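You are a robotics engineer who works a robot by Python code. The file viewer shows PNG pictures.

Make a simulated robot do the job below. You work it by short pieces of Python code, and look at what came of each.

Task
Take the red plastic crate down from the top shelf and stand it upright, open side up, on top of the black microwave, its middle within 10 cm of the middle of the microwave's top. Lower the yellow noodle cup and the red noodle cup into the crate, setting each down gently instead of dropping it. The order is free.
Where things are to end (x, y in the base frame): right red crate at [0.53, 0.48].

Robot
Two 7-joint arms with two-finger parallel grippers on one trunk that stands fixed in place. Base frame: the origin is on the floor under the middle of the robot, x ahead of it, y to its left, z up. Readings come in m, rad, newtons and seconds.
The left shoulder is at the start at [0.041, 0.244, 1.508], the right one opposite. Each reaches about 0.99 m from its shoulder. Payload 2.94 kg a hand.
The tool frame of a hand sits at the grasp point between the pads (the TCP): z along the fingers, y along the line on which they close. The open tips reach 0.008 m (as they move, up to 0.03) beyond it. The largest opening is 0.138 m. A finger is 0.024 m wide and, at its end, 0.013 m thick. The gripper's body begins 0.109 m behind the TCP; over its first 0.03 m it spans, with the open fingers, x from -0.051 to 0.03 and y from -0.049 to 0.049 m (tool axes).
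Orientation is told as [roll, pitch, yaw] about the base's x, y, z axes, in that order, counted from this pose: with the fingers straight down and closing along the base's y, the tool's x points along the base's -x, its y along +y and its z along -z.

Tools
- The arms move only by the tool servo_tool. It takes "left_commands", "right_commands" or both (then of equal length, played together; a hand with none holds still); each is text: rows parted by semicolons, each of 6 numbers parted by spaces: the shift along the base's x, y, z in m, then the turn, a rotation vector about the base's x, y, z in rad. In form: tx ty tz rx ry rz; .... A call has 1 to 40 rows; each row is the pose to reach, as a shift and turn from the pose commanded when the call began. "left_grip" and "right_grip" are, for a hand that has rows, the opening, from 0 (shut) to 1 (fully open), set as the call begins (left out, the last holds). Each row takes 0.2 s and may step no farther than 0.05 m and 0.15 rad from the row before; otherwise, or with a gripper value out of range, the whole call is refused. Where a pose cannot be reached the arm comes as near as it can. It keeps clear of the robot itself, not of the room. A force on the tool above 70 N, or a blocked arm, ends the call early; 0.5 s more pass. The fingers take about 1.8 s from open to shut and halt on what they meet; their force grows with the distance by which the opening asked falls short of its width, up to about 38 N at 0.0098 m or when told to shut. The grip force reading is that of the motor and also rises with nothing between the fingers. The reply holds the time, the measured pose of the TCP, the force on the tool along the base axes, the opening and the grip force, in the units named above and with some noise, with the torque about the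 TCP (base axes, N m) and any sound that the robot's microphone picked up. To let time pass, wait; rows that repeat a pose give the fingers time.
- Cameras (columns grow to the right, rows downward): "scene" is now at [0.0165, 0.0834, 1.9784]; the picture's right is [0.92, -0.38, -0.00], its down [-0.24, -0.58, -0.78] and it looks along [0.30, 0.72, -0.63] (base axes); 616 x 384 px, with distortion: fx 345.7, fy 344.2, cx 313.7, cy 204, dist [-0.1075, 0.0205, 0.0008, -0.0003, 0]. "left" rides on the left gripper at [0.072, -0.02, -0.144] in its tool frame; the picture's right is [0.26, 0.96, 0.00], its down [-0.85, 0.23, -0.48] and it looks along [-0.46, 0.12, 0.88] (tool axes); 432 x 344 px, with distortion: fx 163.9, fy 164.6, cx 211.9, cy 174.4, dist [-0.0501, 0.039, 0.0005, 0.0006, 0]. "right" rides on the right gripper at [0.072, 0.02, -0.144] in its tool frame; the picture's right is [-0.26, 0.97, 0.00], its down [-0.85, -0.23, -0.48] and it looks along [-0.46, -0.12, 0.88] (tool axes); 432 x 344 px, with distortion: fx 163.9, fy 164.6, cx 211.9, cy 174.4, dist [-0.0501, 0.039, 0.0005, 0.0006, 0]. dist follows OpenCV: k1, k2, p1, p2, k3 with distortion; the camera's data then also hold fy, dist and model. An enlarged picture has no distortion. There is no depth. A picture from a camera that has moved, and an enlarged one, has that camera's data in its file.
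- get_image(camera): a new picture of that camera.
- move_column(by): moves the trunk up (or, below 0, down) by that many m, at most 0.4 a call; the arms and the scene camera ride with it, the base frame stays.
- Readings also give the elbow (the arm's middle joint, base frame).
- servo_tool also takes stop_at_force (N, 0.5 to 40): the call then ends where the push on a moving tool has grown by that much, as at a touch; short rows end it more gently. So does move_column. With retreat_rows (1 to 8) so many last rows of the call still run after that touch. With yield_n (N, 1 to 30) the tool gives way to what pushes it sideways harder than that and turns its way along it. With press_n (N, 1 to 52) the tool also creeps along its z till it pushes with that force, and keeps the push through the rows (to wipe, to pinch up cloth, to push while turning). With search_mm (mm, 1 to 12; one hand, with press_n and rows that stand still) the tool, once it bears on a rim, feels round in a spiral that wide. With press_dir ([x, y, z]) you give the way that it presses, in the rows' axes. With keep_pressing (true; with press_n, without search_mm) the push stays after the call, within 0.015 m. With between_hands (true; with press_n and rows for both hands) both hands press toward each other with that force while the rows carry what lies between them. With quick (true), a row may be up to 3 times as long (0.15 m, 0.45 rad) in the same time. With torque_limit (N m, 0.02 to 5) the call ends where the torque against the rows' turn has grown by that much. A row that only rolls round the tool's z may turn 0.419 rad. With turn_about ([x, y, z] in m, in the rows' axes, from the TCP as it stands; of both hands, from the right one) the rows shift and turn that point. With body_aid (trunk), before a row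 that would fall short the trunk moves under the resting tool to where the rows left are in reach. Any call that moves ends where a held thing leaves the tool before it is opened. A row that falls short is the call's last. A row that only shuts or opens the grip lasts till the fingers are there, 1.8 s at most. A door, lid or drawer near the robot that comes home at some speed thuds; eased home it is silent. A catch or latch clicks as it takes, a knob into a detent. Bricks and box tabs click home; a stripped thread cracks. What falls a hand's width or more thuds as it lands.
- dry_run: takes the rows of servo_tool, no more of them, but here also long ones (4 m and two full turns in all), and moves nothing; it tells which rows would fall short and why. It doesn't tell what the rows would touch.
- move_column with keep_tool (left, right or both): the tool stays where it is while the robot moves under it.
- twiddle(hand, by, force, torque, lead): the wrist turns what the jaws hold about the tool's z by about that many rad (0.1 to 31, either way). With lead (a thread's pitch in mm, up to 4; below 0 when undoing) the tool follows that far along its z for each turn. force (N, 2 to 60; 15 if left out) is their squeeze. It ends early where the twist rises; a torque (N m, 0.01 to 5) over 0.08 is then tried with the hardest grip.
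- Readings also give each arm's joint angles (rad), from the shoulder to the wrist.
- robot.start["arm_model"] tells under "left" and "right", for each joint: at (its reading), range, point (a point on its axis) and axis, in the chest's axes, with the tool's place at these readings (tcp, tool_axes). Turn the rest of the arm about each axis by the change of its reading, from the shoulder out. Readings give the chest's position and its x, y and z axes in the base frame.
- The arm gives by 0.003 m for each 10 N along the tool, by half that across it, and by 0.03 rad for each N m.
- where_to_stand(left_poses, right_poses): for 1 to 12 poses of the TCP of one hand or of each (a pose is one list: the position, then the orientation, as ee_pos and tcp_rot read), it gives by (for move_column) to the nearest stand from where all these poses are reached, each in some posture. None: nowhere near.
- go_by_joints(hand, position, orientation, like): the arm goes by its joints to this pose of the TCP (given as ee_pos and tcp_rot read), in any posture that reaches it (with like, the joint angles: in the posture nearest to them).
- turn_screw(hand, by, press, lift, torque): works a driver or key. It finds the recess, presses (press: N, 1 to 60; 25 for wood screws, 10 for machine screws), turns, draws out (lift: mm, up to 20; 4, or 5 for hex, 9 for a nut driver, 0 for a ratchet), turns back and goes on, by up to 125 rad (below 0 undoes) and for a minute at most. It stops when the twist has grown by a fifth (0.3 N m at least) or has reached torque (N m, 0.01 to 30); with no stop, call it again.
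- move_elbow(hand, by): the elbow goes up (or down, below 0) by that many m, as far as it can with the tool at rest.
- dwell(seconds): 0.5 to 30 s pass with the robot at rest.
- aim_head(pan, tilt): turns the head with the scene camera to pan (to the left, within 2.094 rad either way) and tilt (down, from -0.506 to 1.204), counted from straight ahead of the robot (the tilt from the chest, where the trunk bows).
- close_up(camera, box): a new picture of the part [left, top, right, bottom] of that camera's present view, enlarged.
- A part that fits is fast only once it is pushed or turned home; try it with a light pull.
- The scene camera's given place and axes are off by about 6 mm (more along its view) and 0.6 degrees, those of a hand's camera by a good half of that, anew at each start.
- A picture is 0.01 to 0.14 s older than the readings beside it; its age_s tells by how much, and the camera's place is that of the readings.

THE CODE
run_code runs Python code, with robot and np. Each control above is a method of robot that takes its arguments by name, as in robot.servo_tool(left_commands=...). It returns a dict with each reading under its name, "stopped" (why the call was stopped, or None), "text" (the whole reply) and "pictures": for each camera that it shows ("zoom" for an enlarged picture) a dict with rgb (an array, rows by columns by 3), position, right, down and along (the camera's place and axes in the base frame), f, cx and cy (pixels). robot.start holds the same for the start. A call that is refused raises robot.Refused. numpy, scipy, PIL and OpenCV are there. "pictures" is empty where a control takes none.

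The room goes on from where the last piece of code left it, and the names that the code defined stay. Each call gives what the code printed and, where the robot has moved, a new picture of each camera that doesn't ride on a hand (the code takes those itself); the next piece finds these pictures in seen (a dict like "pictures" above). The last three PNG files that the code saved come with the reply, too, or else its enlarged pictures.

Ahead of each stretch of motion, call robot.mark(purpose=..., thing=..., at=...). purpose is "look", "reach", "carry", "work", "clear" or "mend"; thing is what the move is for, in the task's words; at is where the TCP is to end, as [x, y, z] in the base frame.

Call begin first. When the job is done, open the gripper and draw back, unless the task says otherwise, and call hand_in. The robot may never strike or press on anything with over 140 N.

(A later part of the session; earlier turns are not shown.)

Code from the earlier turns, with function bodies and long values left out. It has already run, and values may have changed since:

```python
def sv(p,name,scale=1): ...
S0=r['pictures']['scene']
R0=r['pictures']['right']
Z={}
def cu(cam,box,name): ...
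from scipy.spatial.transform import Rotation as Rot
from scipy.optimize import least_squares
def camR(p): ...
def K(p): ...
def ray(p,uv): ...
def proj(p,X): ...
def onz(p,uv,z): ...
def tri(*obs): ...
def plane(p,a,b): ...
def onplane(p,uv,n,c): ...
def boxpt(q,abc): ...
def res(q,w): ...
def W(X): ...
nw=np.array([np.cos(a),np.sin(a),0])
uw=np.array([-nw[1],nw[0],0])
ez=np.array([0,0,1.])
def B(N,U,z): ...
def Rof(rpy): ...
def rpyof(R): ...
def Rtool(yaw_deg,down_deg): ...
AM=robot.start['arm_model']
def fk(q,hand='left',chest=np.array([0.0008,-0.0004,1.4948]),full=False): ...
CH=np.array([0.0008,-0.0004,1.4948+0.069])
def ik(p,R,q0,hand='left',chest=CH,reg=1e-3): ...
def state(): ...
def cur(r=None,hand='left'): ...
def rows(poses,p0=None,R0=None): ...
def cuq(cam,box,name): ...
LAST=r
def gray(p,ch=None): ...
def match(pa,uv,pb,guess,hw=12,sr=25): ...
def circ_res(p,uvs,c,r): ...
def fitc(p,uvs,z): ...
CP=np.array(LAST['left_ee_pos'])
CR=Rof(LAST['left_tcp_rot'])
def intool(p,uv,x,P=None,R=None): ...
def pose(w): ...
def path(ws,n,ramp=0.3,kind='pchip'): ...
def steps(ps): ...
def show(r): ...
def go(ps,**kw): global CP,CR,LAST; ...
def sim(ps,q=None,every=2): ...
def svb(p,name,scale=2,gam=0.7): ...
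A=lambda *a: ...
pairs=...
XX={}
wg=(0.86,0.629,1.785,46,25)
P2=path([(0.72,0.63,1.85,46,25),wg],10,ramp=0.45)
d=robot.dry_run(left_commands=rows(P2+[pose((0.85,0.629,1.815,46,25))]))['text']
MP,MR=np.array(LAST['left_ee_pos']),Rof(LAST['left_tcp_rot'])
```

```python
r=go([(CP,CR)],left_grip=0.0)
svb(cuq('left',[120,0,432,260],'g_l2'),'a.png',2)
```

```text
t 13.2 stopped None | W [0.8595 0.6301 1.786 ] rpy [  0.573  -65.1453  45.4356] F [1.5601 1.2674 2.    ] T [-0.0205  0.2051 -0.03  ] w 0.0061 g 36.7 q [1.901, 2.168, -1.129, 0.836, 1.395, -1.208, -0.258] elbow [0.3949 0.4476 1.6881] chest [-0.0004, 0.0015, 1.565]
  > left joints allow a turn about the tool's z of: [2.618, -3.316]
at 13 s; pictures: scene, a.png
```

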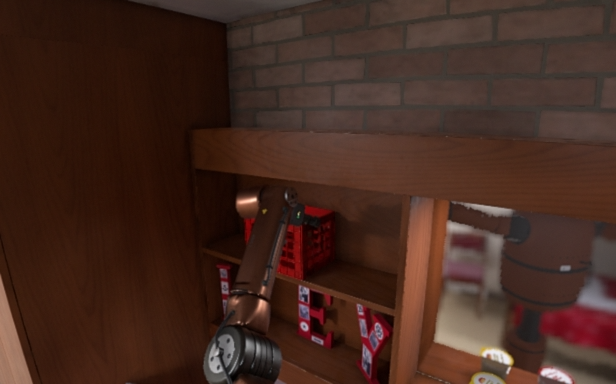

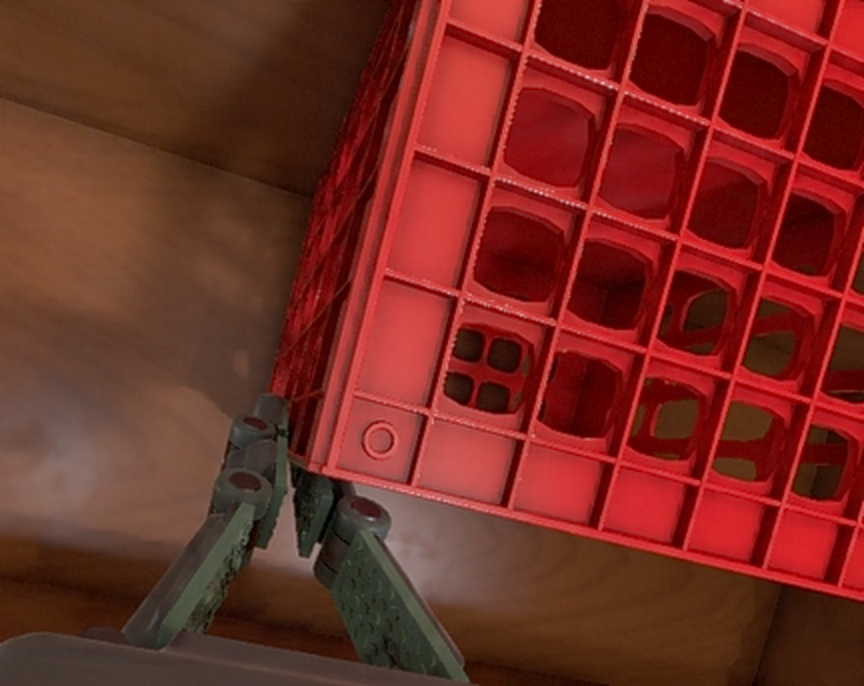

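```python
svb(cuq('left',[200,0,432,344],'g_l3'),'b.png',2)
wl=(0.85,0.629,1.812,46,25)
robot.mark(purpose='carry',thing='red plastic crate',at=list(B(0.565,0.005,1.205)))
r=go(path([wg,wl],6,ramp=0.5))
svb(cuq('left',[120,0,432,260],'g_l4'),'a.png',2)
svb(cuq('scene',[230,185,350,285],'g_s2'),'c.png',2)
```

```text
t 14.9 stopped None | W [0.8507 0.6293 1.8098] rpy [ -0.7448 -64.9734  46.5815] F [ 0.1449  0.9894 -2.1   ] T [-0.2543  0.0857  0.01  ] w 0.0061 g 37.2 q [1.864, 2.086, -0.904, 0.735, 1.251, -1.311, -0.305] elbow [0.4093 0.4325 1.7026] chest [0.0004, 0.0005, 1.5633]
  > left joints allow a turn about the tool's z of: [2.618, -3.316]
at 15 s; pictures: scene, b.png, a.png, c.png
```

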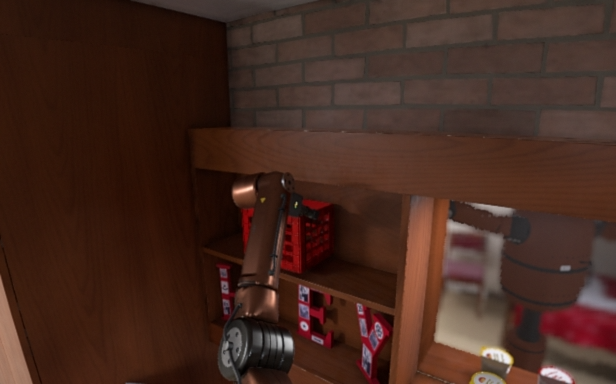

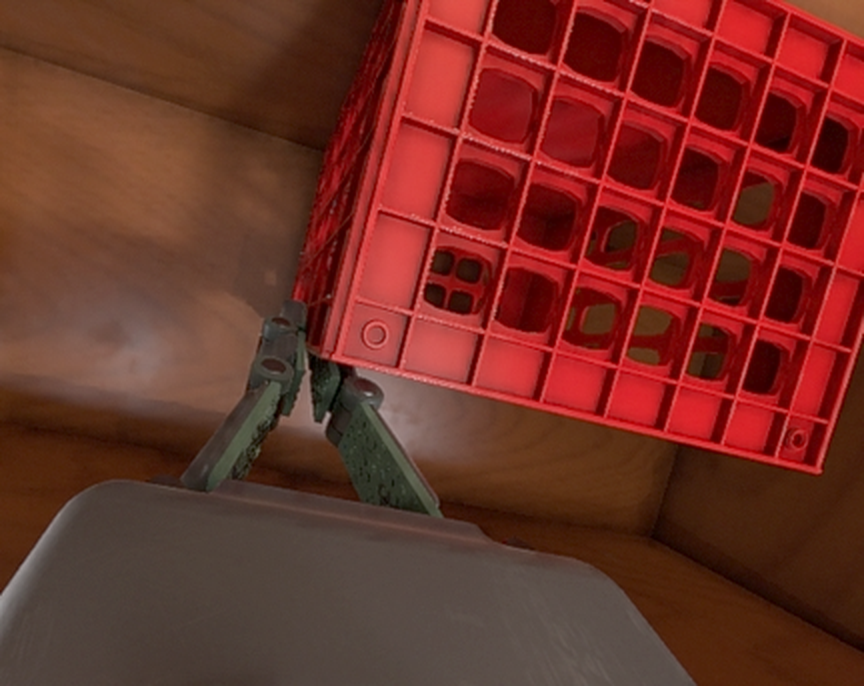

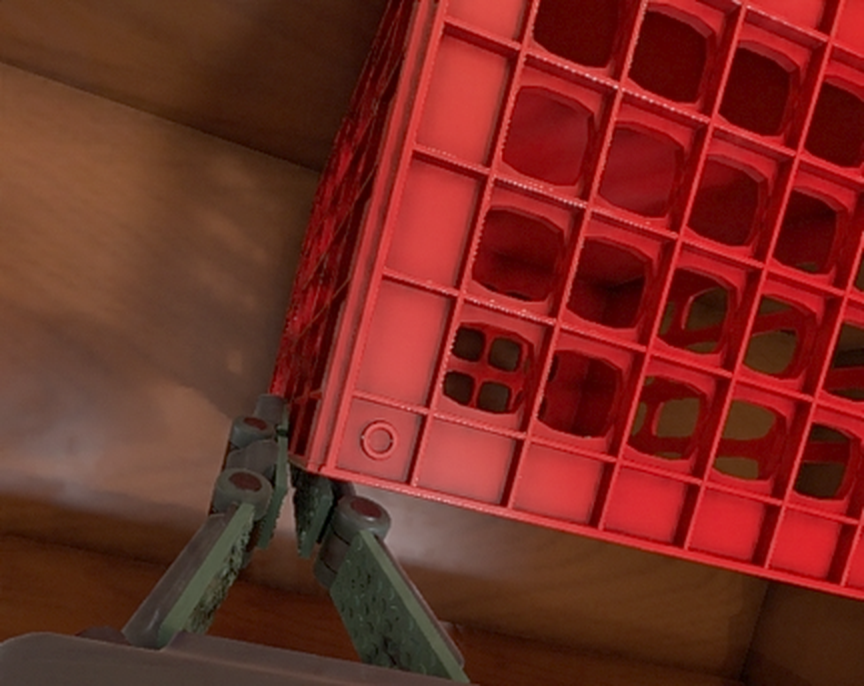

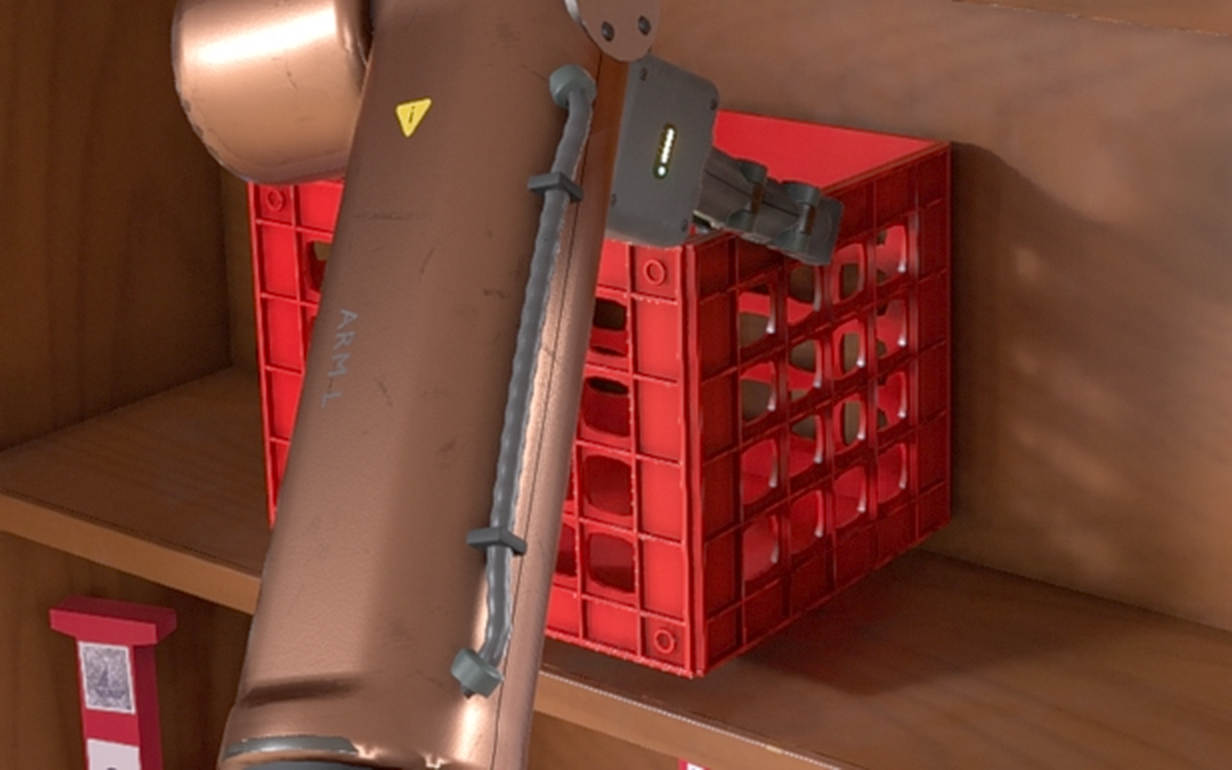

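```python
X,e=tri((Z['lmw3'],(330,61)),(S0,(540/2,616/2)));print('sign br',W(X),e)
zc=X[2];bl=onz(S0,(105,328.5),zc);print('sign bl',W(bl))
nn=np.cross(bl-X,ez);nn/=np.linalg.norm(nn)
print('sign top',W(onplane(S0,(54,240),nn,nn@X)),W(onplane(S0,(257.5,216.5),nn,nn@X)))
pg,Rg=pose(wg)
h=Rtool(46,0)[:,2];l=Rtool(46,0)[:,1]
CC=np.array([Rg.T@(h*a+l*b+ez*c) for a in(-0.052,0.135) for b in(-0.004,0.224) for c in(0.004,-0.168)])
wh=(0.55,0.005,1.245,-46,25)
ws=[wl,(0.72,0.629,1.814,46,25),(0.615,0.615,1.805,42,25),(0.525,0.53,1.68,17,25),(0.485,0.34,1.46,-16,25),(0.505,0.12,1.305,-37,25),wh]
P3=path(ws,40,ramp=0.2)
print(steps(P3))
for i,(p,R) in enumerate(P3):
    c=np.array([W(p+R@k) for k in CC]);print(i,W(p),'maxN %.3f minz %.3f U %.2f..%.2f'%(c[:,0].max(),c[:,2].min(),c[:,1].min(),c[:,1].max()))
q=sim(P3,every=3)
print(robot.dry_run(left_commands=rows(P3))['text'])
```

```text
sign br [0.7732 0.5292 0.7535] [0.0021, 0.0021]
sign bl [0.4174 1.1012 0.7535]
sign top [0.4338 1.0748 1.2531] [0.7742 0.5275 1.259 ]
(np.float64(0.037431891932701106), 0.08867177653218786)
0 [0.8465 0.629  1.8122] maxN 0.982 minz 1.644 U 0.62..0.85
1 [0.8363 0.629  1.8126] maxN 0.971 minz 1.645 U 0.62..0.85
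2 [0.8197 0.629  1.8131] maxN 0.955 minz 1.645 U 0.62..0.85
3 [0.7976 0.629  1.8136] maxN 0.933 minz 1.646 U 0.62..0.85
4 [0.7708 0.629  1.8139] maxN 0.906 minz 1.646 U 0.62..0.85
5 [0.7404 0.629  1.814 ] maxN 0.875 minz 1.646 U 0.62..0.85
6 [0.7072 0.6287 1.8138] maxN 0.842 minz 1.646 U 0.62..0.85
7 [0.6699 0.6255 1.8119] maxN 0.806 minz 1.644 U 0.62..0.85
8 [0.635  0.6198 1.8083] maxN 0.777 minz 1.640 U 0.61..0.85
9 [0.6094 0.6132 1.8034] maxN 0.759 minz 1.635 U 0.60..0.84
10 [0.5887 0.6034 1.7912] maxN 0.749 minz 1.623 U 0.58..0.83
11 [0.5701 0.5901 1.7713] maxN 0.745 minz 1.603 U 0.56..0.82
12 [0.5538 0.5744 1.7466] maxN 0.745 minz 1.579 U 0.53..0.80
13 [0.5402 0.5573 1.7198] maxN 0.747 minz 1.552 U 0.51..0.79
14 [0.5296 0.5398 1.6936] maxN 0.749 minz 1.526 U 0.48..0.76
15 [0.522  0.5228 1.6704] maxN 0.751 minz 1.502 U 0.45..0.74
16 [0.5153 0.5051 1.647 ] maxN 0.752 minz 1.479 U 0.43..0.72
17 [0.5089 0.4865 1.6229] maxN 0.752 minz 1.455 U 0.40..0.70
18 [0.5031 0.4671 1.5984] maxN 0.752 minz 1.430 U 0.37..0.67
19 [0.4978 0.4469 1.5736] maxN 0.752 minz 1.406 U 0.35..0.64
20 [0.4934 0.4261 1.549 ] maxN 0.751 minz 1.381 U 0.32..0.61
21 [0.4897 0.4045 1.5247] maxN 0.749 minz 1.357 U 0.30..0.58
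22 [0.4871 0.3823 1.5011] maxN 0.748 minz 1.333 U 0.27..0.55
23 [0.4854 0.3596 1.4783] maxN 0.747 minz 1.310 U 0.24..0.52
24 [0.485  0.3364 1.4568] maxN 0.746 minz 1.289 U 0.22..0.49
25 [0.4855 0.312  1.4359] maxN 0.746 minz 1.268 U 0.19..0.46
26 [0.4866 0.2863 1.4155] maxN 0.745 minz 1.248 U 0.16..0.42
27 [0.4884 0.2596 1.3956] maxN 0.745 minz 1.228 U 0.13..0.39
28 [0.4908 0.2321 1.3761] maxN 0.745 minz 1.208 U 0.10..0.35
29 [0.4937 0.2041 1.3573] maxN 0.745 minz 1.189 U 0.07..0.31
30 [0.4971 0.1758 1.3391] maxN 0.745 minz 1.171 U 0.04..0.28
31 [0.5009 0.1477 1.3216] maxN 0.745 minz 1.154 U 0.01..0.24
32 [0.505 0.12  1.305] maxN 0.745 minz 1.137 U -0.01..0.20
33 [0.5113 0.0935 1.2898] maxN 0.747 minz 1.122 U -0.04..0.17
34 [0.5202 0.0688 1.2765] maxN 0.752 minz 1.108 U -0.07..0.13
35 [0.5297 0.0471 1.2653] maxN 0.758 minz 1.097 U -0.09..0.11
36 [0.5382 0.0292 1.2565] maxN 0.764 minz 1.088 U -0.11..0.08
37 [0.5447 0.0159 1.2501] maxN 0.769 minz 1.082 U -0.12..0.07
38 [0.5487 0.0077 1.2463] maxN 0.774 minz 1.078 U -0.13..0.06
39 [0.55  0.005 1.245] maxN 0.775 minz 1.077 U -0.13..0.06
0 [0.8465 0.629  1.8122] [ 1.87  2.1  -0.93  0.76  1.27 -1.31 -0.29] 0.0 elb [0.4  0.44 1.7 ] wr [0.61 0.63 1.92]
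3 [0.7976 0.629  1.8136] [ 1.93  2.27 -1.02  1.04  1.33 -1.36 -0.18] 0.0 elb [0.36 0.47 1.67] wr [0.56 0.63 1.92]
6 [0.7072 0.6287 1.8138] [ 1.96  2.47 -0.98  1.33  1.37 -1.48 -0.08] 0.0 elb [0.3  0.5  1.63] wr [0.47 0.63 1.92]
9 [0.6094 0.6132 1.8034] [ 2.18  2.55 -0.85  1.55  1.35 -1.8  -0.1 ] 0.0 elb [0.29 0.5  1.59] wr [0.38 0.63 1.91]
12 [0.5538 0.5744 1.7466] [ 2.36  2.55 -0.82  1.57  1.45 -1.99 -0.2 ] 0.0377 elb [0.31 0.5  1.56] wr [0.36 0.65 1.88]
15 [0.522  0.5228 1.6704] [ 2.31  2.55 -0.9   1.42  1.69 -1.99 -0.35] 0.1145 elb [0.31 0.5  1.57] wr [0.42 0.67 1.86]
18 [0.5031 0.4671 1.5984] [ 2.15  2.55 -1.09  1.2   2.   -1.99 -0.61] 0.1704 elb [0.3  0.5  1.59] wr [0.5  0.69 1.82]
21 [0.4897 0.4045 1.5247] [ 1.56  2.55 -1.77  1.04  2.84 -1.8  -1.37] 0.1855 elb [0.27 0.5  1.67] wr [0.56 0.7  1.66]
24 [0.485  0.3364 1.4568] [ 1.5   2.55 -1.91  1.53  2.84 -1.42 -1.47] 0.1769 elb [0.26 0.5  1.68] wr [0.59 0.57 1.57]
27 [0.4884 0.2596 1.3956] [ 1.44  2.55 -2.    1.97  2.84 -0.97 -1.55] 0.1324 elb [0.26 0.5  1.69] wr [0.56 0.44 1.5 ]
30 [0.4971 0.1758 1.3391] [ 1.5   2.55 -2.13  2.22  2.84 -0.67 -1.65] 0.0641 elb [0.26 0.5  1.67] wr [0.5  0.37 1.45]
33 [0.5113 0.0935 1.2898] [ 1.75  2.52 -2.41  2.25  2.84 -0.57 -1.79] 0.0 elb [0.28 0.51 1.62] wr [0.49 0.33 1.4 ]
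36 [0.5382 0.0292 1.2565] [ 1.92  2.3  -2.55  2.21  2.84 -0.44 -1.75] 0.0246 elb [0.36 0.48 1.63] wr [0.53 0.26 1.39]
39 [0.55  0.005 1.245] [ 1.94  2.21 -2.55  2.21  2.84 -0.39 -1.7 ] 0.0425 elb [0.39 0.46 1.64] wr [0.54 0.24 1.4 ]
left hand would fall short: row 13, 14, 15, 16, 17, 18, 19, 20, 21, 22, 23, 24, 25, 26, 27, 28, 29, 30, 31, 32, 33, 34, 35, 36, 37, 38, 39, 40 (row 13: joint 2, 6 at its end (1 is at the shoulder); short by 0.029 m and 0.07 rad; another posture of the arm reaches the last pose; with body_aid the robot looks for a place from which the rows are in reach)
at 15 s; pictures: scene
```

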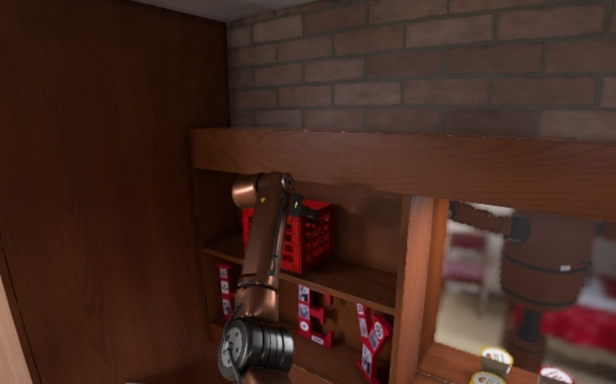

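```python
m=AM['left'];MPt=np.array(m['point']);MAx=np.array(m['axis']);MAx/=np.linalg.norm(MAx,axis=1)[:,None];MAt=np.array(m['at']);LO,HI=np.array(m['range']).T
T_=np.array(m['tool_axes']).T;u_,_,vt_=np.linalg.svd(T_);MT=u_@vt_
WM=np.array([nw,uw,ez])
def fkv(Q,chest=CH):
    n=len(Q);R=np.tile(np.eye(3),(n,1,1));t=np.zeros((n,3));pts=[]
    for i in range(7):
        pts.append(R@MPt[i]+t+chest)
        Ri=Rot.from_rotvec(np.outer(Q[:,i]-MAt[i],MAx[i])).as_matrix()
        t=np.einsum('nij,nj->ni',R,MPt[i]-Ri@MPt[i])+t;R=R@Ri
    return R@np.array(m['tcp'])+t+chest,R@MT,np.stack(pts,1)
rng=np.random.default_rng(0)
def sols(w,n=25):
    out=[]
    for k in range(n):
        q,e=ik(*pose(w),rng.uniform(LO,HI))
        if e<1e-3: out.append(q)
    return out
for w in [wh,(0.63,-0.146,1.245,44,25)]:
    print(w)
    for q in sorted(sols(w),key=lambda q:q[4]):
        print(q.round(2),W(fkv(q[None])[2][0,3]).round(2))
```

```text
(0.55, 0.005, 1.245, -46, 25)
[ 0.47  1.87 -1.32  1.96 -2.53 -0.61 -2.53] [0.47 0.4  1.65]
[ 0.67  1.87 -1.52  1.96 -2.52 -0.62 -2.54] [0.47 0.39 1.66]
[ 1.27  1.85 -2.17  1.94 -2.49 -0.65 -2.6 ] [0.48 0.38 1.66]
[ 0.05  0.07  1.07  1.88 -1.9   1.99  1.83] [0.25 0.17 1.19]
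[-0.36  0.5   0.55  1.85 -1.45  1.34  1.9 ] [0.25 0.37 1.26]
[-0.44  0.66  0.42  1.85 -1.31  1.15  1.86] [0.26 0.42 1.3 ]
[2.95 1.97 2.23 2.12 0.88 0.58 0.07] [0.45 0.41 1.65]
[ 0.95  1.89 -2.07  2.23  0.96  0.61  0.01] [0.47 0.4  1.66]
[ 1.4   1.88 -2.55  2.22  0.97  0.62 -0.01] [0.47 0.39 1.66]
[ 1.4   1.88 -2.55  2.22  0.97  0.62 -0.01] [0.47 0.39 1.66]
[ 0.3   1.89 -1.39  2.24  0.98  0.59  0.02] [0.46 0.4  1.66]
[ 0.02  0.05  0.96  2.26  1.36 -1.99 -0.92] [0.24 0.17 1.19]
[-0.29  0.35  0.67  2.25  1.54 -1.52 -0.87] [0.23 0.32 1.23]
[-0.49  0.68  0.48  2.23  1.72 -1.1  -0.89] [0.26 0.43 1.31]
[-0.75  1.52  0.21  2.09  2.84 -0.43 -1.7 ] [0.4  0.47 1.57]
(0.63, -0.146, 1.245, 44, 25)
[ 1.14  0.99 -1.49  2.07 -2.84  1.9  -1.03] [0.57 0.11 1.52]
[ 1.7   0.74 -2.22  1.98 -2.44  1.63 -0.49] [ 0.53 -0.02  1.65]
[ 1.86  0.53 -2.47  1.95 -2.28  1.44 -0.28] [ 0.48 -0.09  1.69]
[ 1.89  0.48 -2.52  1.94 -2.25  1.39 -0.24] [ 0.47 -0.1   1.69]
[ 0.05 -0.38 -0.    1.91 -1.11 -1.02  0.73] [0.12 0.03 1.22]
[ 0.05 -0.27 -0.08  1.91 -1.07 -1.12  0.79] [0.15 0.05 1.21]
[ 0.18  0.39 -0.58  1.97 -0.69 -1.65  1.28] [0.35 0.18 1.22]
[ 0.22  0.48 -0.66  1.98 -0.63 -1.71  1.36] [0.38 0.19 1.24]
[ 0.28  0.58 -0.76  2.   -0.54 -1.78  1.47] [0.41 0.2  1.26]
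[ 0.41  0.74 -0.96  2.04 -0.37 -1.87  1.68] [0.47 0.2  1.31]
[ 0.69  0.93 -1.33  2.1  -0.09 -1.95  2.03] [0.53 0.18 1.4 ]
[ 1.09  1.   -1.79  2.16  0.19 -1.92  2.41] [0.57 0.13 1.5 ]
[ 1.19  1.   -1.91  2.18  0.25 -1.9   2.5 ] [0.57 0.12 1.52]
[ 1.54  0.88 -2.32  2.21  0.46 -1.77  2.81] [0.56 0.04 1.61]
[ 1.56  0.87 -2.34  2.21  0.47 -1.76  2.83] [0.56 0.04 1.61]
[ 1.62  0.83 -2.41  2.21  0.51 -1.72  2.89] [0.55 0.02 1.63]
at 15 s; pictures: none, as the robot has not moved
```

```python
wo=(0.625,0.625,1.81,46,25)
qo=np.array(LAST['left_joint angles'])
for p,R in path([wl,wo],6): qo,e=ik(p,R,qo)
print(qo,e)
upt=Rg.T@ez
def feats(Q):
    P,R,pts=fkv(Q);c=(P[:,None]+np.einsum('nij,kj->nki',R,CC))@WM.T
    return P@WM.T,R,pts@WM.T,c
def opt(qe,wend,n=14):
    pe,Re=pose(wend)
    def f(x):
        Q=np.vstack([qo,x.reshape(-1,7)]);P,R,pts,c=feats(Q)
        r=[(np.diff(Q,axis=0)).ravel(),2*np.diff(Q,2,axis=0).ravel(),4*np.diff(P,axis=0).ravel(),15*np.diff(P,2,axis=0).ravel(),2*np.diff(R[:,:2,2],2,axis=0).ravel(),40*((R@upt)[:,:2]).ravel()]
        lim=np.full(len(Q),0.755);lim[-1]=0.79;lim[-2]=0.765;lim[0]=1
        r.append(60*np.maximum(0,c[:,:,0]-lim[:,None]).ravel())
        r.append(60*np.maximum(0,np.minimum(1.33-c[:,:,2],c[:,:,1]-0.42)).ravel())
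        zl=np.full(len(Q),1.11);zl[-1]=1;r.append(30*np.maximum(0,zl[:,None]-c[:,:,2]).ravel())
        r.append(10*np.maximum(0,Q[1:]-(HI-0.12)).ravel());r.append(10*np.maximum(0,(LO+0.12)-Q[1:]).ravel())
        r.append(30*np.maximum(0,0.40-np.linalg.norm(pts[:,5,:2],axis=1)))
        r.append(100*(P[-1]-W(pe)));r.append(30*Rot.from_matrix(R[-1]@Re.T).as_rotvec())
        return np.concatenate(r)
    x0=np.linspace(qo,qe,n+1)[1:].ravel()
    s=least_squares(f,x0,max_nfev=60);Q=np.vstack([qo,s.x.reshape(-1,7)]);P,R,pts,c=feats(Q)
    yaw=np.degrees(np.arctan2(R[:,1,2],R[:,0,2]))
    print('cost',s.cost)
    for i in range(len(Q)): print(P[i].round(3),round(yaw[i],1),Q[i].round(2),'elb',pts[i,3].round(2),'maxN',c[i,:,0].max().round(3))
    return [tuple(P[i])+(yaw[i],25) for i in range(len(Q))]
cands=[]
for qe,we in [([0.8,1.89,-1.9,2.23,0.96,0.61,0.01],wh),([-0.49,0.68,0.48,2.23,1.72,-1.1,-0.89],wh),([0.28,0.58,-0.76,2.,-0.54,-1.78,1.47],(0.63,-0.146,1.245,44,25))]:
    wsx=opt(np.array(qe),we);cands.append(wsx)
    PP=path([wl]+wsx,40,ramp=0.15);print(steps(PP),robot.dry_run(left_commands=rows(PP))['text'])
```

```text
[ 2.1221  2.5454 -0.8845  1.5265  1.3093 -1.7152 -0.0572] 1.0855567276552732e-06
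cost 62.77607691482359
[0.625 0.625 1.81 ] 46.0 [ 2.12  2.55 -0.88  1.53  1.31 -1.72 -0.06] elb [0.29 0.5  1.6 ] maxN 0.76
[0.627 0.68  1.829] 64.0 [ 2.13  2.48 -0.92  1.49  0.98 -1.7   0.06] elb [0.31 0.5  1.61] maxN 0.756
[0.641 0.725 1.829] 79.7 [ 2.09  2.45 -1.03  1.42  0.76 -1.6   0.23] elb [0.32 0.5  1.62] maxN 0.755
[0.66  0.76  1.811] 92.8 [ 2.02  2.44 -1.18  1.33  0.63 -1.5   0.44] elb [0.32 0.49 1.63] maxN 0.754
[0.68  0.783 1.781] 103.3 [ 1.96  2.42 -1.34  1.26  0.56 -1.42  0.68] elb [0.32 0.49 1.64] maxN 0.755
[0.696 0.79  1.742] 110.9 [ 1.91  2.42 -1.51  1.23  0.54 -1.4   0.9 ] elb [0.33 0.49 1.64] maxN 0.755
[0.704 0.775 1.7  ] 115.1 [ 1.9   2.44 -1.65  1.31  0.53 -1.43  1.1 ] elb [0.32 0.49 1.63] maxN 0.755
[0.696 0.73  1.659] 114.5 [ 1.94  2.53 -1.75  1.55  0.48 -1.52  1.21] elb [0.29 0.5  1.61] maxN 0.748
[0.622 0.606 1.604] 46.6 [ 0.72  2.46 -2.48  1.65 -1.06 -1.71  0.58] elb [0.29 0.44 1.79] maxN 0.762
[0.572 0.414 1.557] 15.8 [ 0.81  2.47 -2.44  1.84 -1.58 -1.87  0.44] elb [0.28 0.45 1.78] maxN 0.692
[0.548 0.226 1.53 ] -9.2 [ 1.12  2.48 -2.33  2.05 -1.99 -1.58  0.32] elb [0.28 0.48 1.73] maxN 0.63
[0.544 0.07  1.531] -20.0 [ 1.61  2.46 -2.4   2.23 -2.1  -1.09  0.29] elb [0.29 0.5  1.65] maxN 0.606
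[ 0.512 -0.018  1.409] -33.8 [ 1.74  2.46 -2.47  2.49 -0.22  0.19  1.29] elb [0.3  0.5  1.63] maxN 0.76
[ 0.529 -0.02   1.344] -48.8 [ 1.57  2.15 -2.46  2.32  0.36  0.45  0.63] elb [0.4  0.45 1.67] maxN 0.756
[0.55  0.005 1.246] -46.2 [ 1.31  1.89 -2.45  2.22  0.95  0.62  0.01] elb [0.47 0.39 1.66] maxN 0.775
(np.float64(0.05981099970855008), 0.272437563890882) left hand would fall short: row 16, 17, 18, 19, 20, 21, 22, 23, 24, 25, 26, 27, 28, 29, 30, 31, 32, 33, 34, 35, 36, 37, 38, 39, 40 (row 16: joint 2 at its end (1 is at the shoulder); short by 0.028 m and 0.14 rad; another posture of the arm reaches the last pose; with body_aid the robot looks for a place from which the rows are in reach)
cost 3.8886056189021136
[0.625 0.625 1.81 ] 46.0 [ 2.12  2.55 -0.88  1.53  1.31 -1.72 -0.06] elb [0.29 0.5  1.6 ] maxN 0.76
[0.594 0.509 1.863] 38.2 [ 2.07  2.47 -0.74  1.72  1.47 -1.86  0.16] elb [0.3  0.5  1.62] maxN 0.756
[0.565 0.392 1.892] 29.7 [ 1.96  2.43 -0.59  1.87  1.69 -1.87  0.38] elb [0.3  0.5  1.65] maxN 0.755
[0.538 0.276 1.903] 20.2 [ 1.81  2.4  -0.46  2.    1.9  -1.77  0.55] elb [0.3  0.49 1.67] maxN 0.755
[0.515 0.162 1.899] 9.8 [ 1.64  2.37 -0.33  2.1   2.04 -1.57  0.66] elb [0.3  0.48 1.7 ] maxN 0.755
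[0.5   0.055 1.881] -1.1 [ 1.44  2.34 -0.23  2.2   2.12 -1.32  0.7 ] elb [0.31 0.47 1.73] maxN 0.755
[ 0.494 -0.041  1.849] -12.0 [ 1.21  2.3  -0.14  2.27  2.12 -1.04  0.69] elb [0.32 0.45 1.76] maxN 0.755
[ 0.496 -0.12   1.801] -21.9 [ 0.92  2.26 -0.05  2.34  2.07 -0.76  0.64] elb [0.35 0.42 1.78] maxN 0.755
[ 0.505 -0.177  1.738] -30.6 [ 0.61  2.23  0.03  2.38  1.97 -0.49  0.56] elb [0.37 0.4  1.79] maxN 0.755
[ 0.516 -0.21   1.661] -37.8 [ 0.27  2.21  0.09  2.4   1.85 -0.25  0.47] elb [0.4  0.37 1.8 ] maxN 0.755
[ 0.526 -0.217  1.575] -43.6 [-0.04  2.2   0.12  2.41  1.7  -0.03  0.37] elb [0.43 0.35 1.79] maxN 0.753
[ 0.528 -0.198  1.485] -48.4 [-0.32  2.19  0.1   2.41  1.55  0.17  0.26] elb [0.45 0.33 1.77] maxN 0.755
[ 0.528 -0.153  1.397] -51.1 [-0.57  2.16  0.04  2.39  1.4   0.35  0.13] elb [0.47 0.33 1.74] maxN 0.756
[ 0.537 -0.083  1.317] -50.0 [-0.81  2.12 -0.03  2.32  1.27  0.53  0.01] elb [0.48 0.34 1.72] maxN 0.765
[0.548 0.007 1.252] -45.7 [-1.07  2.07 -0.07  2.21  1.19  0.72 -0.08] elb [0.48 0.36 1.69] maxN 0.773
(np.float64(0.060568971926816983), 0.08520732963589339) every row is in reach
cost 6.9790350494420235
[0.625 0.625 1.81 ] 46.0 [ 2.12  2.55 -0.88  1.53  1.31 -1.72 -0.06] elb [0.29 0.5  1.6 ] maxN 0.76
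[0.622 0.622 1.842] 55.8 [ 2.14  2.47 -0.87  1.58  1.11 -1.78  0.08] elb [0.31 0.5  1.61] maxN 0.756
[0.625 0.617 1.86 ] 65.9 [ 2.09  2.43 -0.91  1.63  0.97 -1.79  0.24] elb [0.32 0.49 1.62] maxN 0.753
[0.633 0.611 1.865] 75.7 [ 2.02  2.43 -0.97  1.68  0.87 -1.79  0.42] elb [0.32 0.49 1.63] maxN 0.752
[0.644 0.602 1.858] 84.9 [ 1.92  2.43 -1.04  1.73  0.8  -1.79  0.62] elb [0.31 0.49 1.65] maxN 0.751
[0.657 0.591 1.84 ] 93.1 [ 1.82  2.44 -1.12  1.77  0.76 -1.8   0.83] elb [0.31 0.49 1.66] maxN 0.75
[0.669 0.575 1.811] 100.1 [ 1.72  2.45 -1.2   1.82  0.75 -1.82  1.05] elb [0.3  0.49 1.67] maxN 0.75
[0.68  0.554 1.77 ] 105.3 [ 1.62  2.45 -1.28  1.9   0.77 -1.84  1.28] elb [0.3  0.49 1.68] maxN 0.751
[0.686 0.523 1.718] 108.1 [ 1.53  2.45 -1.36  2.01  0.8  -1.86  1.51] elb [0.3  0.49 1.7 ] maxN 0.751
[0.688 0.479 1.654] 108.1 [ 1.45  2.44 -1.46  2.17  0.83 -1.86  1.75] elb [0.3  0.48 1.7 ] maxN 0.753
[0.686 0.412 1.578] 105.9 [ 1.41  2.35 -1.57  2.33  0.82 -1.9   2.02] elb [0.33 0.47 1.71] maxN 0.755
[0.683 0.313 1.488] 101.9 [ 1.43  2.11 -1.77  2.45  0.81 -2.    2.35] elb [0.41 0.43 1.69] maxN 0.76
[0.669 0.175 1.378] 93.1 [ 1.54  1.65 -2.09  2.46  0.86 -2.03  2.78] elb [0.52 0.31 1.67] maxN 0.762
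[0.646 0.018 1.305] 69.9 [ 1.58  1.2  -2.27  2.41  0.73 -1.93  2.93] elb [0.57 0.15 1.65] maxN 0.771
[ 0.63  -0.146  1.245] 44.1 [ 1.62  0.83 -2.41  2.21  0.51 -1.72  2.89] elb [0.55 0.02 1.63] maxN 0.769
(np.float64(0.04588460738195244), 0.17568879165009274) left hand would fall short: row 26, 31, 32, 33, 34, 35, 36, 37, 38, 39, 40 (row 26: joint 6 at its end (1 is at the shoulder); short by 0.016 m and 0.017 rad; another posture of the arm reaches the last pose; with body_aid the robot looks for a place from which the rows are in reach)
at 15 s; pictures: scene
```

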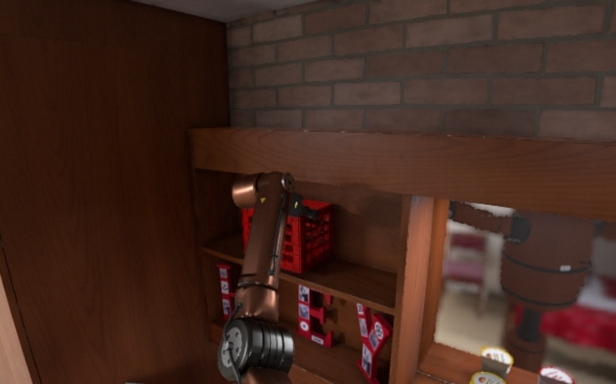

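```python
def Nfor(yaw,lim=0.757):
    R=Rtool(yaw,25);return lim-max((R@k)@nw for k in CC)
def mk(pts): return [wl,(0.73,0.629,1.814,46,25),(0.625,0.615,1.818,45,25)]+[(Nfor(y),U,z,y,25) for U,z,y in pts]+[wh]
tests={'a':[(0.48,1.83,37),(0.25,1.84,19),(0.03,1.80,-4),(-0.11,1.68,-28),(-0.12,1.50,-44),(-0.05,1.33,-47)],
'b':[(0.48,1.82,37),(0.25,1.81,20),(0.05,1.76,-3),(-0.06,1.64,-28),(-0.06,1.48,-44),(-0.02,1.33,-47)],
'c':[(0.48,1.84,37),(0.25,1.87,19),(0.02,1.84,-5),(-0.15,1.70,-30),(-0.15,1.50,-46),(-0.06,1.33,-48)],
'd':[(0.48,1.83,38),(0.25,1.84,20),(0.03,1.80,-6),(-0.09,1.68,-33),(-0.08,1.50,-48),(-0.02,1.33,-48)]}
for k,v in tests.items():
    PP=path(mk(v),40,ramp=0.15);print(k,steps(PP),robot.dry_run(left_commands=rows(PP))['text'])
    if k in 'ad': sim(PP,every=3)
```

```text
a (np.float64(0.05146133080259883), 0.09296808972060212) left hand would fall short: row 36, 37, 38, 39, 40 (row 36: joint 3, 5 at its end (1 is at the shoulder); short by 0.007 m and 0.0 rad; another posture of the arm reaches the last pose; with body_aid the robot looks for a place from which the rows are in reach)
0 [0.8442 0.629  1.812 ] [ 1.88  2.12 -0.94  0.78  1.28 -1.31 -0.29] 0.0 elb [0.4  0.44 1.7 ] wr [0.61 0.63 1.92]
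3 [0.7664 0.629  1.8132] [ 1.95  2.35 -1.03  1.16  1.34 -1.4  -0.13] 0.0 elb [0.34 0.48 1.66] wr [0.53 0.63 1.92]
6 [0.634  0.6184 1.8172] [ 2.06  2.55 -0.88  1.51  1.36 -1.67 -0.05] 0.0 elb [0.28 0.51 1.61] wr [0.4  0.62 1.93]
9 [0.5973 0.5104 1.8279] [ 2.18  2.54 -0.86  1.82  1.46 -1.83  0.17] 0.0 elb [0.29 0.5  1.59] wr [0.37 0.54 1.94]
12 [0.5678 0.3849 1.8357] [ 2.22  2.5  -0.82  2.06  1.65 -1.88  0.41] 0.0 elb [0.31 0.5  1.59] wr [0.34 0.45 1.94]
15 [0.5398 0.2639 1.8399] [ 2.23  2.4  -0.79  2.23  1.83 -1.84  0.63] 0.0 elb [0.34 0.49 1.61] wr [0.33 0.36 1.95]
18 [0.5139 0.1421 1.8292] [ 2.24  2.29 -0.82  2.37  1.93 -1.68  0.8 ] 0.0 elb [0.36 0.47 1.64] wr [0.33 0.28 1.94]
21 [0.4992 0.0292 1.7997] [ 2.22  2.22 -0.95  2.49  1.93 -1.4   0.85] 0.0 elb [0.38 0.46 1.66] wr [0.35 0.21 1.91]
24 [ 0.5011 -0.0778  1.734 ] [ 1.07  2.55 -0.38  2.49  2.29 -0.5   0.4 ] 0.0053 elb [0.25 0.45 1.79] wr [0.41 0.13 1.85]
27 [ 0.5098 -0.1146  1.6358] [ 0.79  2.48 -0.43  2.49  2.8  -0.23 -0.39] 0.0 elb [0.29 0.41 1.82] wr [0.46 0.11 1.74]
30 [ 0.531  -0.12    1.5083] [ 0.88  2.17 -0.85  2.46  2.74 -0.21 -0.82] 0.0 elb [0.4  0.42 1.75] wr [0.53 0.11 1.62]
33 [ 0.5312 -0.0811  1.3862] [ 1.67  2.09 -1.99  2.39  2.84 -0.25 -1.37] 0.0 elb [0.42 0.43 1.68] wr [0.54 0.15 1.49]
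36 [ 0.5381 -0.0225  1.2839] [ 2.    2.18 -2.55  2.26  2.84 -0.36 -1.65] 0.0216 elb [0.4  0.45 1.64] wr [0.54 0.21 1.42]
39 [0.55  0.005 1.245] [ 1.94  2.21 -2.55  2.21  2.84 -0.39 -1.7 ] 0.0425 elb [0.39 0.46 1.64] wr [0.54 0.24 1.4 ]
b (np.float64(0.046888479918038205), 0.09931156694482852) left hand would fall short: row 22, 23, 24, 25, 26, 27, 28, 29, 30, 31, 32, 33, 34, 35, 36, 37, 38, 39, 40 (row 22: joint 2, 4 at its end (1 is at the shoulder); short by 0.011 m and 0.017 rad; another posture of the arm reaches the last pose; with body_aid the robot looks for a place from which the rows are in reach)
c (np.float64(0.05325632645940318), 0.08683743951578946) left hand would fall short: row 36, 37, 38, 39, 40 (row 36: joint 3, 5 at its end (1 is at the shoulder); short by 0.02 m and 0.0 rad; another posture of the arm reaches the last pose; with body_aid the robot looks for a place from which the rows are in reach)
d (np.float64(0.05115336103722285), 0.10993129141613753) left hand would fall short: row 37, 38, 39, 40 (row 37: joint 3, 5 at its end (1 is at the shoulder); short by 0.016 m and 0.0 rad; another posture of the arm reaches the last pose; with body_aid the robot looks for a place from which the rows are in reach)
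0 [0.8443 0.629  1.812 ] [ 1.88  2.12 -0.94  0.78  1.28 -1.31 -0.29] 0.0 elb [0.4  0.44 1.7 ] wr [0.61 0.63 1.92]
3 [0.7676 0.629  1.8132] [ 1.95  2.35 -1.03  1.16  1.34 -1.4  -0.13] 0.0 elb [0.34 0.48 1.66] wr [0.53 0.63 1.92]
6 [0.6356 0.619  1.8171] [ 2.05  2.55 -0.89  1.5   1.36 -1.67 -0.05] 0.0 elb [0.28 0.51 1.61] wr [0.4  0.62 1.93]
9 [0.601  0.5141 1.8277] [ 2.18  2.55 -0.87  1.81  1.44 -1.82  0.17] 0.0 elb [0.29 0.5  1.59] wr [0.37 0.54 1.94]
12 [0.5727 0.3888 1.8354] [ 2.21  2.5  -0.83  2.06  1.62 -1.87  0.42] 0.0 elb [0.31 0.5  1.59] wr [0.35 0.44 1.94]
15 [0.5438 0.2698 1.8399] [ 2.23  2.4  -0.8   2.23  1.8  -1.85  0.64] 0.0 elb [0.34 0.49 1.61] wr [0.33 0.36 1.95]
18 [0.5164 0.1505 1.8311] [ 2.25  2.3  -0.82  2.36  1.93 -1.7   0.79] 0.0 elb [0.36 0.47 1.64] wr [0.33 0.29 1.94]
21 [0.4981 0.0404 1.8037] [ 2.24  2.23 -0.95  2.47  1.95 -1.42  0.82] 0.0 elb [0.38 0.46 1.65] wr [0.35 0.22 1.91]
24 [ 0.503  -0.0571  1.743 ] [ 1.35  2.44 -0.57  2.49  2.22 -0.66  0.39] 0.0 elb [0.28 0.47 1.74] wr [0.41 0.16 1.85]
27 [ 0.5146 -0.0894  1.6463] [ 1.26  2.36 -0.81  2.49  2.51 -0.45 -0.22] 0.0 elb [0.32 0.46 1.74] wr [0.48 0.14 1.75]
30 [ 0.5299 -0.0818  1.5201] [ 1.42  2.23 -1.35  2.43  2.72 -0.45 -0.89] 0.0 elb [0.37 0.45 1.71] wr [0.54 0.15 1.63]
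33 [ 0.5304 -0.0474  1.3981] [ 1.63  2.2  -1.94  2.37  2.84 -0.39 -1.39] 0.0 elb [0.39 0.45 1.68] wr [0.54 0.19 1.51]
36 [ 0.5364 -0.0076  1.2894] [ 2.    2.23 -2.55  2.23  2.84 -0.43 -1.68] 0.0134 elb [0.39 0.46 1.63] wr [0.54 0.23 1.41]
39 [0.55  0.005 1.245] [ 1.94  2.21 -2.55  2.21  2.84 -0.39 -1.7 ] 0.0425 elb [0.39 0.46 1.64] wr [0.54 0.24 1.4 ]
at 15 s; pictures: scene
```

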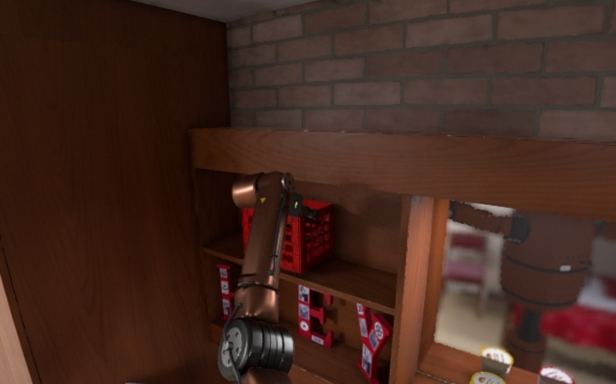

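```python
def jac(q,chest=CH):
    P,R,pts,axs=fk(q,chest=chest,full=True)
    return P,R,np.vstack([np.cross(axs,P-pts).T,0.3*axs.T])
def dls(ps,q,chest=CH,lam=0.02,sub=2):
    out=[];pp,RR=fk(q,chest=chest)
    for p,R in ps:
        rv=Rot.from_matrix(R@RR.T).as_rotvec()
        for s in range(1,sub+1):
            pt=pp+(p-pp)*s/sub;Rt=Rot.from_rotvec(rv*s/sub).as_matrix()@RR
            for it in range(4):
                P,Rc,J=jac(q,chest);e=np.r_[pt-P,0.3*Rot.from_matrix(Rt@Rc.T).as_rotvec()]
                if np.linalg.norm(e)<3e-4:break
                dq=J.T@np.linalg.solve(J@J.T+lam**2*np.eye(6),e)
                bad=((q+dq>HI-.02)|(q+dq<LO+.02))
                if bad.any():
                    d0=np.where(bad,np.clip(q+dq,LO+.02,HI-.02)-q,0);J2=J*(~bad);dq=d0+J2.T@np.linalg.solve(J2@J2.T+lam**2*np.eye(6),e-J@d0)
                q=np.clip(q+dq,LO+.02,HI-.02)
        pp,RR=p,R;out.append(np.r_[q,np.linalg.norm(e)])
    return np.array(out)
qn=np.array(LAST['left_joint angles'])
PP=path([wl]+cands[1],40,ramp=0.15);print(dls(PP,qn)[::2].round(2))
for Um,ym in [(-0.17,-36),(-0.17,-30),(-0.2,-36),(-0.2,-44),(-0.14,-30),(-0.14,-24),(-0.23,-40)]:
  for zt in (1.85,1.90):
    v=[(0.48,zt-0.025,37),(0.25,zt,19),(0.02,zt-0.04,-5),(Um+0.02,1.70,ym+12),(Um,1.52,ym),(Um/2,1.33,(ym-46)/2-2)]
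    PP=path(mk(v),40,ramp=0.15);o=dls(PP,qn)
    print(Um,ym,zt,o[-1].round(2),'maxstep',np.abs(np.diff(o[:,:7],axis=0)).max().round(2),'err',o[:,7].max().round(4),robot.dry_run(left_commands=rows(PP))['text'][:100])
```

```text
[[ 1.88  2.13 -0.96  0.81  1.29 -1.31 -0.27  0.  ]
 [ 1.94  2.34 -1.04  1.15  1.35 -1.38 -0.14  0.  ]
 [ 1.97  2.53 -0.97  1.41  1.4  -1.51 -0.06  0.  ]
 [ 2.13  2.55 -0.88  1.54  1.31 -1.73 -0.05  0.  ]
 [ 2.1   2.48 -0.77  1.68  1.42 -1.86  0.11  0.  ]
 [ 2.09  2.4  -0.67  1.81  1.54 -1.95  0.29  0.  ]
 [ 2.09  2.31 -0.6   1.93  1.68 -1.99  0.47  0.  ]
 [ 2.09  2.22 -0.57  2.03  1.81 -1.96  0.63  0.  ]
 [ 2.09  2.13 -0.58  2.13  1.9  -1.86  0.76  0.  ]
 [ 2.08  2.06 -0.63  2.22  1.94 -1.69  0.84  0.  ]
 [ 2.03  2.01 -0.72  2.3   1.93 -1.46  0.85  0.  ]
 [ 1.94  1.97 -0.82  2.37  1.86 -1.19  0.82  0.  ]
 [ 1.81  1.93 -0.95  2.43  1.75 -0.91  0.75  0.  ]
 [ 1.64  1.89 -1.1   2.47  1.61 -0.63  0.64  0.  ]
 [ 1.47  1.88 -1.25  2.48  1.48 -0.37  0.5   0.  ]
 [ 1.3   1.88 -1.39  2.48  1.44 -0.15  0.27  0.  ]
 [ 1.17  1.89 -1.52  2.49  1.6   0.01 -0.13  0.01]
 [ 0.96  1.9  -1.71  2.39  0.97  0.3   0.21  0.  ]
 [ 0.84  1.91 -1.81  2.31  0.95  0.48  0.09  0.  ]
 [ 0.78  1.92 -1.87  2.26  0.96  0.58  0.02  0.  ]]
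-0.17 -36 1.85 [-0.2   1.88 -0.86  2.22  0.98  0.58  0.04  0.  ] maxstep 0.86 err 0.0132 left hand would fall short: row 26, 27, 28, 29, 30 (row 26: joint 2, 4 at its end (1 is at the shoul
-0.17 -36 1.9 [-0.21  1.88 -0.85  2.22  0.98  0.58  0.04  0.  ] maxstep 0.84 err 0.0132 left hand would fall short: row 27, 28, 29, 30 (row 27: joint 2, 4 at its end (1 is at the shoulder)
-0.17 -30 1.85 [-0.52  1.86 -0.53  2.2   0.95  0.55  0.08  0.  ] maxstep 0.79 err 0.0402 left hand would fall short: row 25, 26, 27, 28, 29, 30, 31, 32, 33, 34, 35, 36, 37, 38, 39, 40 (row 
-0.17 -30 1.9 [-0.51  1.86 -0.53  2.2   0.95  0.56  0.08  0.  ] maxstep 0.93 err 0.0418 left hand would fall short: row 26, 27, 28, 29, 30, 31, 32, 33, 34, 35, 36, 37, 38, 39, 40 (row 26: 
-0.2 -36 1.85 [-1.13  2.55 -0.24  2.05 -1.57 -1.15  2.98  0.07] maxstep 0.73 err 0.0896 left hand would fall short: row 32, 33, 34, 35, 36, 37, 38, 39, 40 (row 32: joint 1 at its end (1 is
-0.2 -36 1.9 [ 1.39  1.71 -2.55  2.   -1.9  -0.77  2.98  0.06] maxstep 2.1 err 0.1179 left hand would fall short: row 32, 33, 34, 35, 36, 37, 38, 39, 40 (row 32: joint 1 at its end (1 is
-0.2 -44 1.85 [-0.75  1.57 -0.16  2.1   0.35  0.43  0.57  0.  ] maxstep 0.35 err 0.0023 every row is in reach
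-0.2 -44 1.9 [-0.75  1.59 -0.17  2.11  0.39  0.43  0.53  0.  ] maxstep 0.47 err 0.0035 every row is in reach
-0.14 -30 1.85 [ 1.94  2.21 -2.55  2.21  2.84 -0.39 -1.7   0.04] maxstep 1.07 err 0.1148 left hand would fall short: row 25, 26, 27, 28, 29, 30, 31, 32, 33, 34, 35, 36, 37, 38, 39, 40 (row 
-0.14 -30 1.9 [ 1.94  2.21 -2.55  2.21  2.84 -0.39 -1.7   0.04] maxstep 1.03 err 0.0425 left hand would fall short: row 26, 27, 28, 29, 30, 31, 32, 33, 34, 35, 36, 37, 38, 39, 40 (row 26: 
-0.14 -24 1.85 [ 1.94  2.21 -2.55  2.21  2.84 -0.39 -1.7   0.04] maxstep 1.71 err 0.1754 left hand would fall short: row 25, 26, 27, 28, 29, 30, 31, 32, 33, 34, 35, 36, 37, 38, 39, 40 (row 
-0.14 -24 1.9 [ 1.94  2.21 -2.55  2.21  2.84 -0.39 -1.7   0.04] maxstep 1.39 err 0.1876 left hand would fall short: row 25, 26, 27, 28, 29, 30, 31, 32, 33, 34, 35, 36, 37, 38, 39, 40 (row 
-0.23 -40 1.85 [-0.54  1.85 -0.51  2.2   0.94  0.55  0.08  0.  ] maxstep 0.39 err 0.0039 every row is in reach
-0.23 -40 1.9 [-0.67  1.12  0.33  2.21  2.05 -0.64 -1.07  0.  ] maxstep 0.54 err 0.0047 every row is in reach
at 15 s; pictures: scene
```

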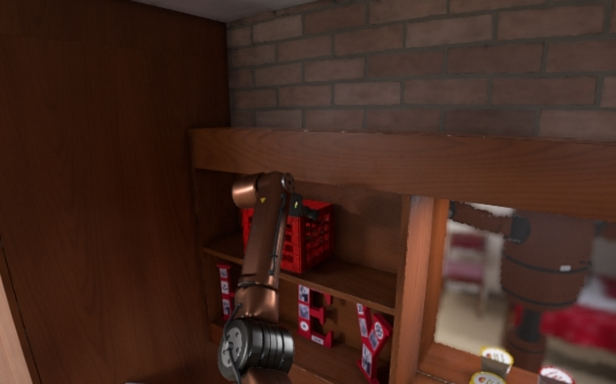

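```python
print('counter edge',W(onz(R0,(335/2,490/2),0.76)),W(onz(R0,(512/2,215/2),0.76)))
def mk2(pts,end): return [wl,(0.73,0.629,1.814,46,25),(0.625,0.612,1.82,45,25)]+[(Nfor(y),U,z,y,25) for U,z,y in pts]+[end]
T2={}
for ze in (1.5,1.55):
  for k,v in {'a':[(0.48,1.83,38),(0.26,1.835,18),(0.07,1.79,-11),(0.0,1.68,-38)],'b':[(0.48,1.835,38),(0.26,1.84,18),(0.06,1.80,-9),(-0.03,1.68,-37)],'c':[(0.48,1.825,39),(0.26,1.82,20),(0.07,1.77,-10),(0.0,1.66,-39)]}.items():
    PP=path(mk2(v,(0.542,0.005,ze,-47,25)),40,ramp=0.15);o=dls(PP,qn);T2[k,ze]=PP
    print(k,ze,steps(PP),o[-1].round(2),'min',o.min(0).round(2),'max',o.max(0).round(3),'maxstep',np.abs(np.diff(o[:,:7],axis=0)).max().round(2),'maxN',max(max((p+R@c)@nw for c in CC) for p,R in PP[8:]).round(3),robot.dry_run(left_commands=rows(PP+[pose((0.558,0.005,ze-0.06,-47,25))][:0]))['text'][:150])
```

```text
counter edge [ 0.3299 -1.1823  0.76  ] [ 0.328  -0.5014  0.76  ]
a 1.5 (np.float64(0.03961516307793509), 0.10783995044164064) [ 2.11  2.55 -1.95  2.4   2.38 -0.84 -0.76  0.  ] min [ 1.87  2.11 -1.95  0.77  1.27 -1.88 -0.76  0.  ] max [ 2.372  2.546 -0.804  2.447  2.381 -0.842  0.697  0.   ] maxstep 0.15 maxN 0.768 every row is in reach
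b 1.5 (np.float64(0.04053403445914765), 0.10194529829430737) [ 2.11  2.55 -1.95  2.4   2.38 -0.84 -0.76  0.  ] min [ 1.87  2.11 -1.95  0.77  1.27 -1.88 -0.76  0.  ] max [ 2.297  2.546 -0.782  2.471  2.38  -0.843  0.725  0.   ] maxstep 0.14 maxN 0.768 every row is in reach
c 1.5 (np.float64(0.03936764523481975), 0.11237508821233287) [ 2.11  2.55 -1.95  2.4   2.38 -0.84 -0.76  0.  ] min [ 1.87  2.11 -1.95  0.77  1.27 -1.87 -0.76  0.  ] max [ 2.394  2.546 -0.858  2.493  2.38  -0.842  0.722  0.001] maxstep 0.16 maxN 0.768 every row is in reach
a 1.55 (np.float64(0.037443329208481785), 0.101245195991458) [ 2.23  2.55 -1.87  2.38  2.36 -0.95 -0.6   0.  ] min [ 1.87  2.11 -1.87  0.77  1.27 -1.88 -0.6   0.  ] max [ 2.372  2.546 -0.804  2.449  2.361 -0.954  0.697  0.   ] maxstep 0.14 maxN 0.768 every row is in reach
b 1.55 (np.float64(0.03860964333019492), 0.09590817899988364) [ 2.23  2.55 -1.87  2.38  2.36 -0.95 -0.6   0.  ] min [ 1.87  2.11 -1.87  0.77  1.27 -1.88 -0.6   0.  ] max [ 2.297  2.546 -0.782  2.477  2.36  -0.93   0.726  0.   ] maxstep 0.14 maxN 0.768 every row is in reach
c 1.55 (np.float64(0.03755994907769594), 0.10397130186630708) [ 2.23  2.55 -1.87  2.38  2.36 -0.95 -0.6   0.  ] min [ 1.87  2.11 -1.87  0.77  1.27 -1.87 -0.6   0.  ] max [ 2.394  2.546 -0.858  2.493  2.361 -0.954  0.723  0.001] maxstep 0.15 maxN 0.768 every row is in reach
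at 15 s; pictures: scene
```

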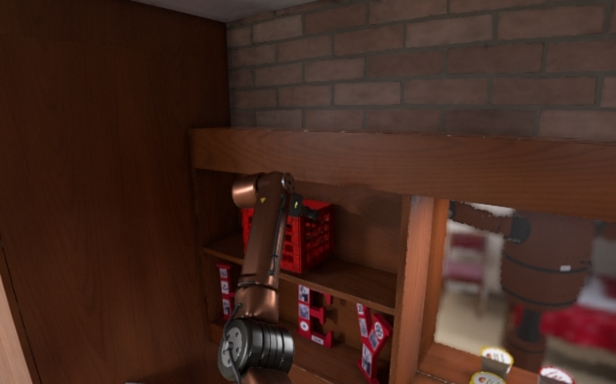

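```python
P3=T2['a',1.5]
d=robot.dry_run(left_commands=rows(P3[1::2]+[pose((0.562,0.005,1.45,-47,25))]))['text'];print(d)
if d.startswith('every'):
    robot.mark(purpose='carry',thing='red plastic crate',at=list(B(0.562,0.005,1.21)))
    r=go(P3)
    svb(cuq('left',[120,0,432,260],'g_l5'),'a.png',2)
    r=robot.aim_head(pan=0.76,tilt=0.80);show(r)
    L2=robot.get_image(camera='left')['pictures']['left'];svb(L2,'b.png',2)
```

```text
every row is in reach
t 23.6 stopped None | W [0.5417 0.0061 1.5004] rpy [ -0.4584 -64.8015 -46.7534] F [ 0.2148  0.7771 -1.5   ] T [ 0.0573  0.2119 -0.02  ] w 0.0061 g 36.9 q [2.019, 2.515, -1.89, 2.396, 2.449, -0.806, -0.81] elbow [0.3076 0.4968 1.5948] chest [-0.0, 0.0002, 1.5629]
  > left joints allow a turn about the tool's z of: [2.269, -4.189]
t 25.0 stopped None | W [0.5411 0.0062 1.5013] rpy [  0.0573 -64.9161 -47.2117] F [ 0.4967  0.4932 -1.1   ] T [0.0715 0.226  0.03  ] w 0.0061 g 37.8 q [2.021, 2.515, -1.894, 2.395, 2.449, -0.805, -0.815] elbow [0.3093 0.4976 1.5954] chest [0.0001, 0.0003, 1.5629]
at 25 s; pictures: scene, a.png, b.png
```

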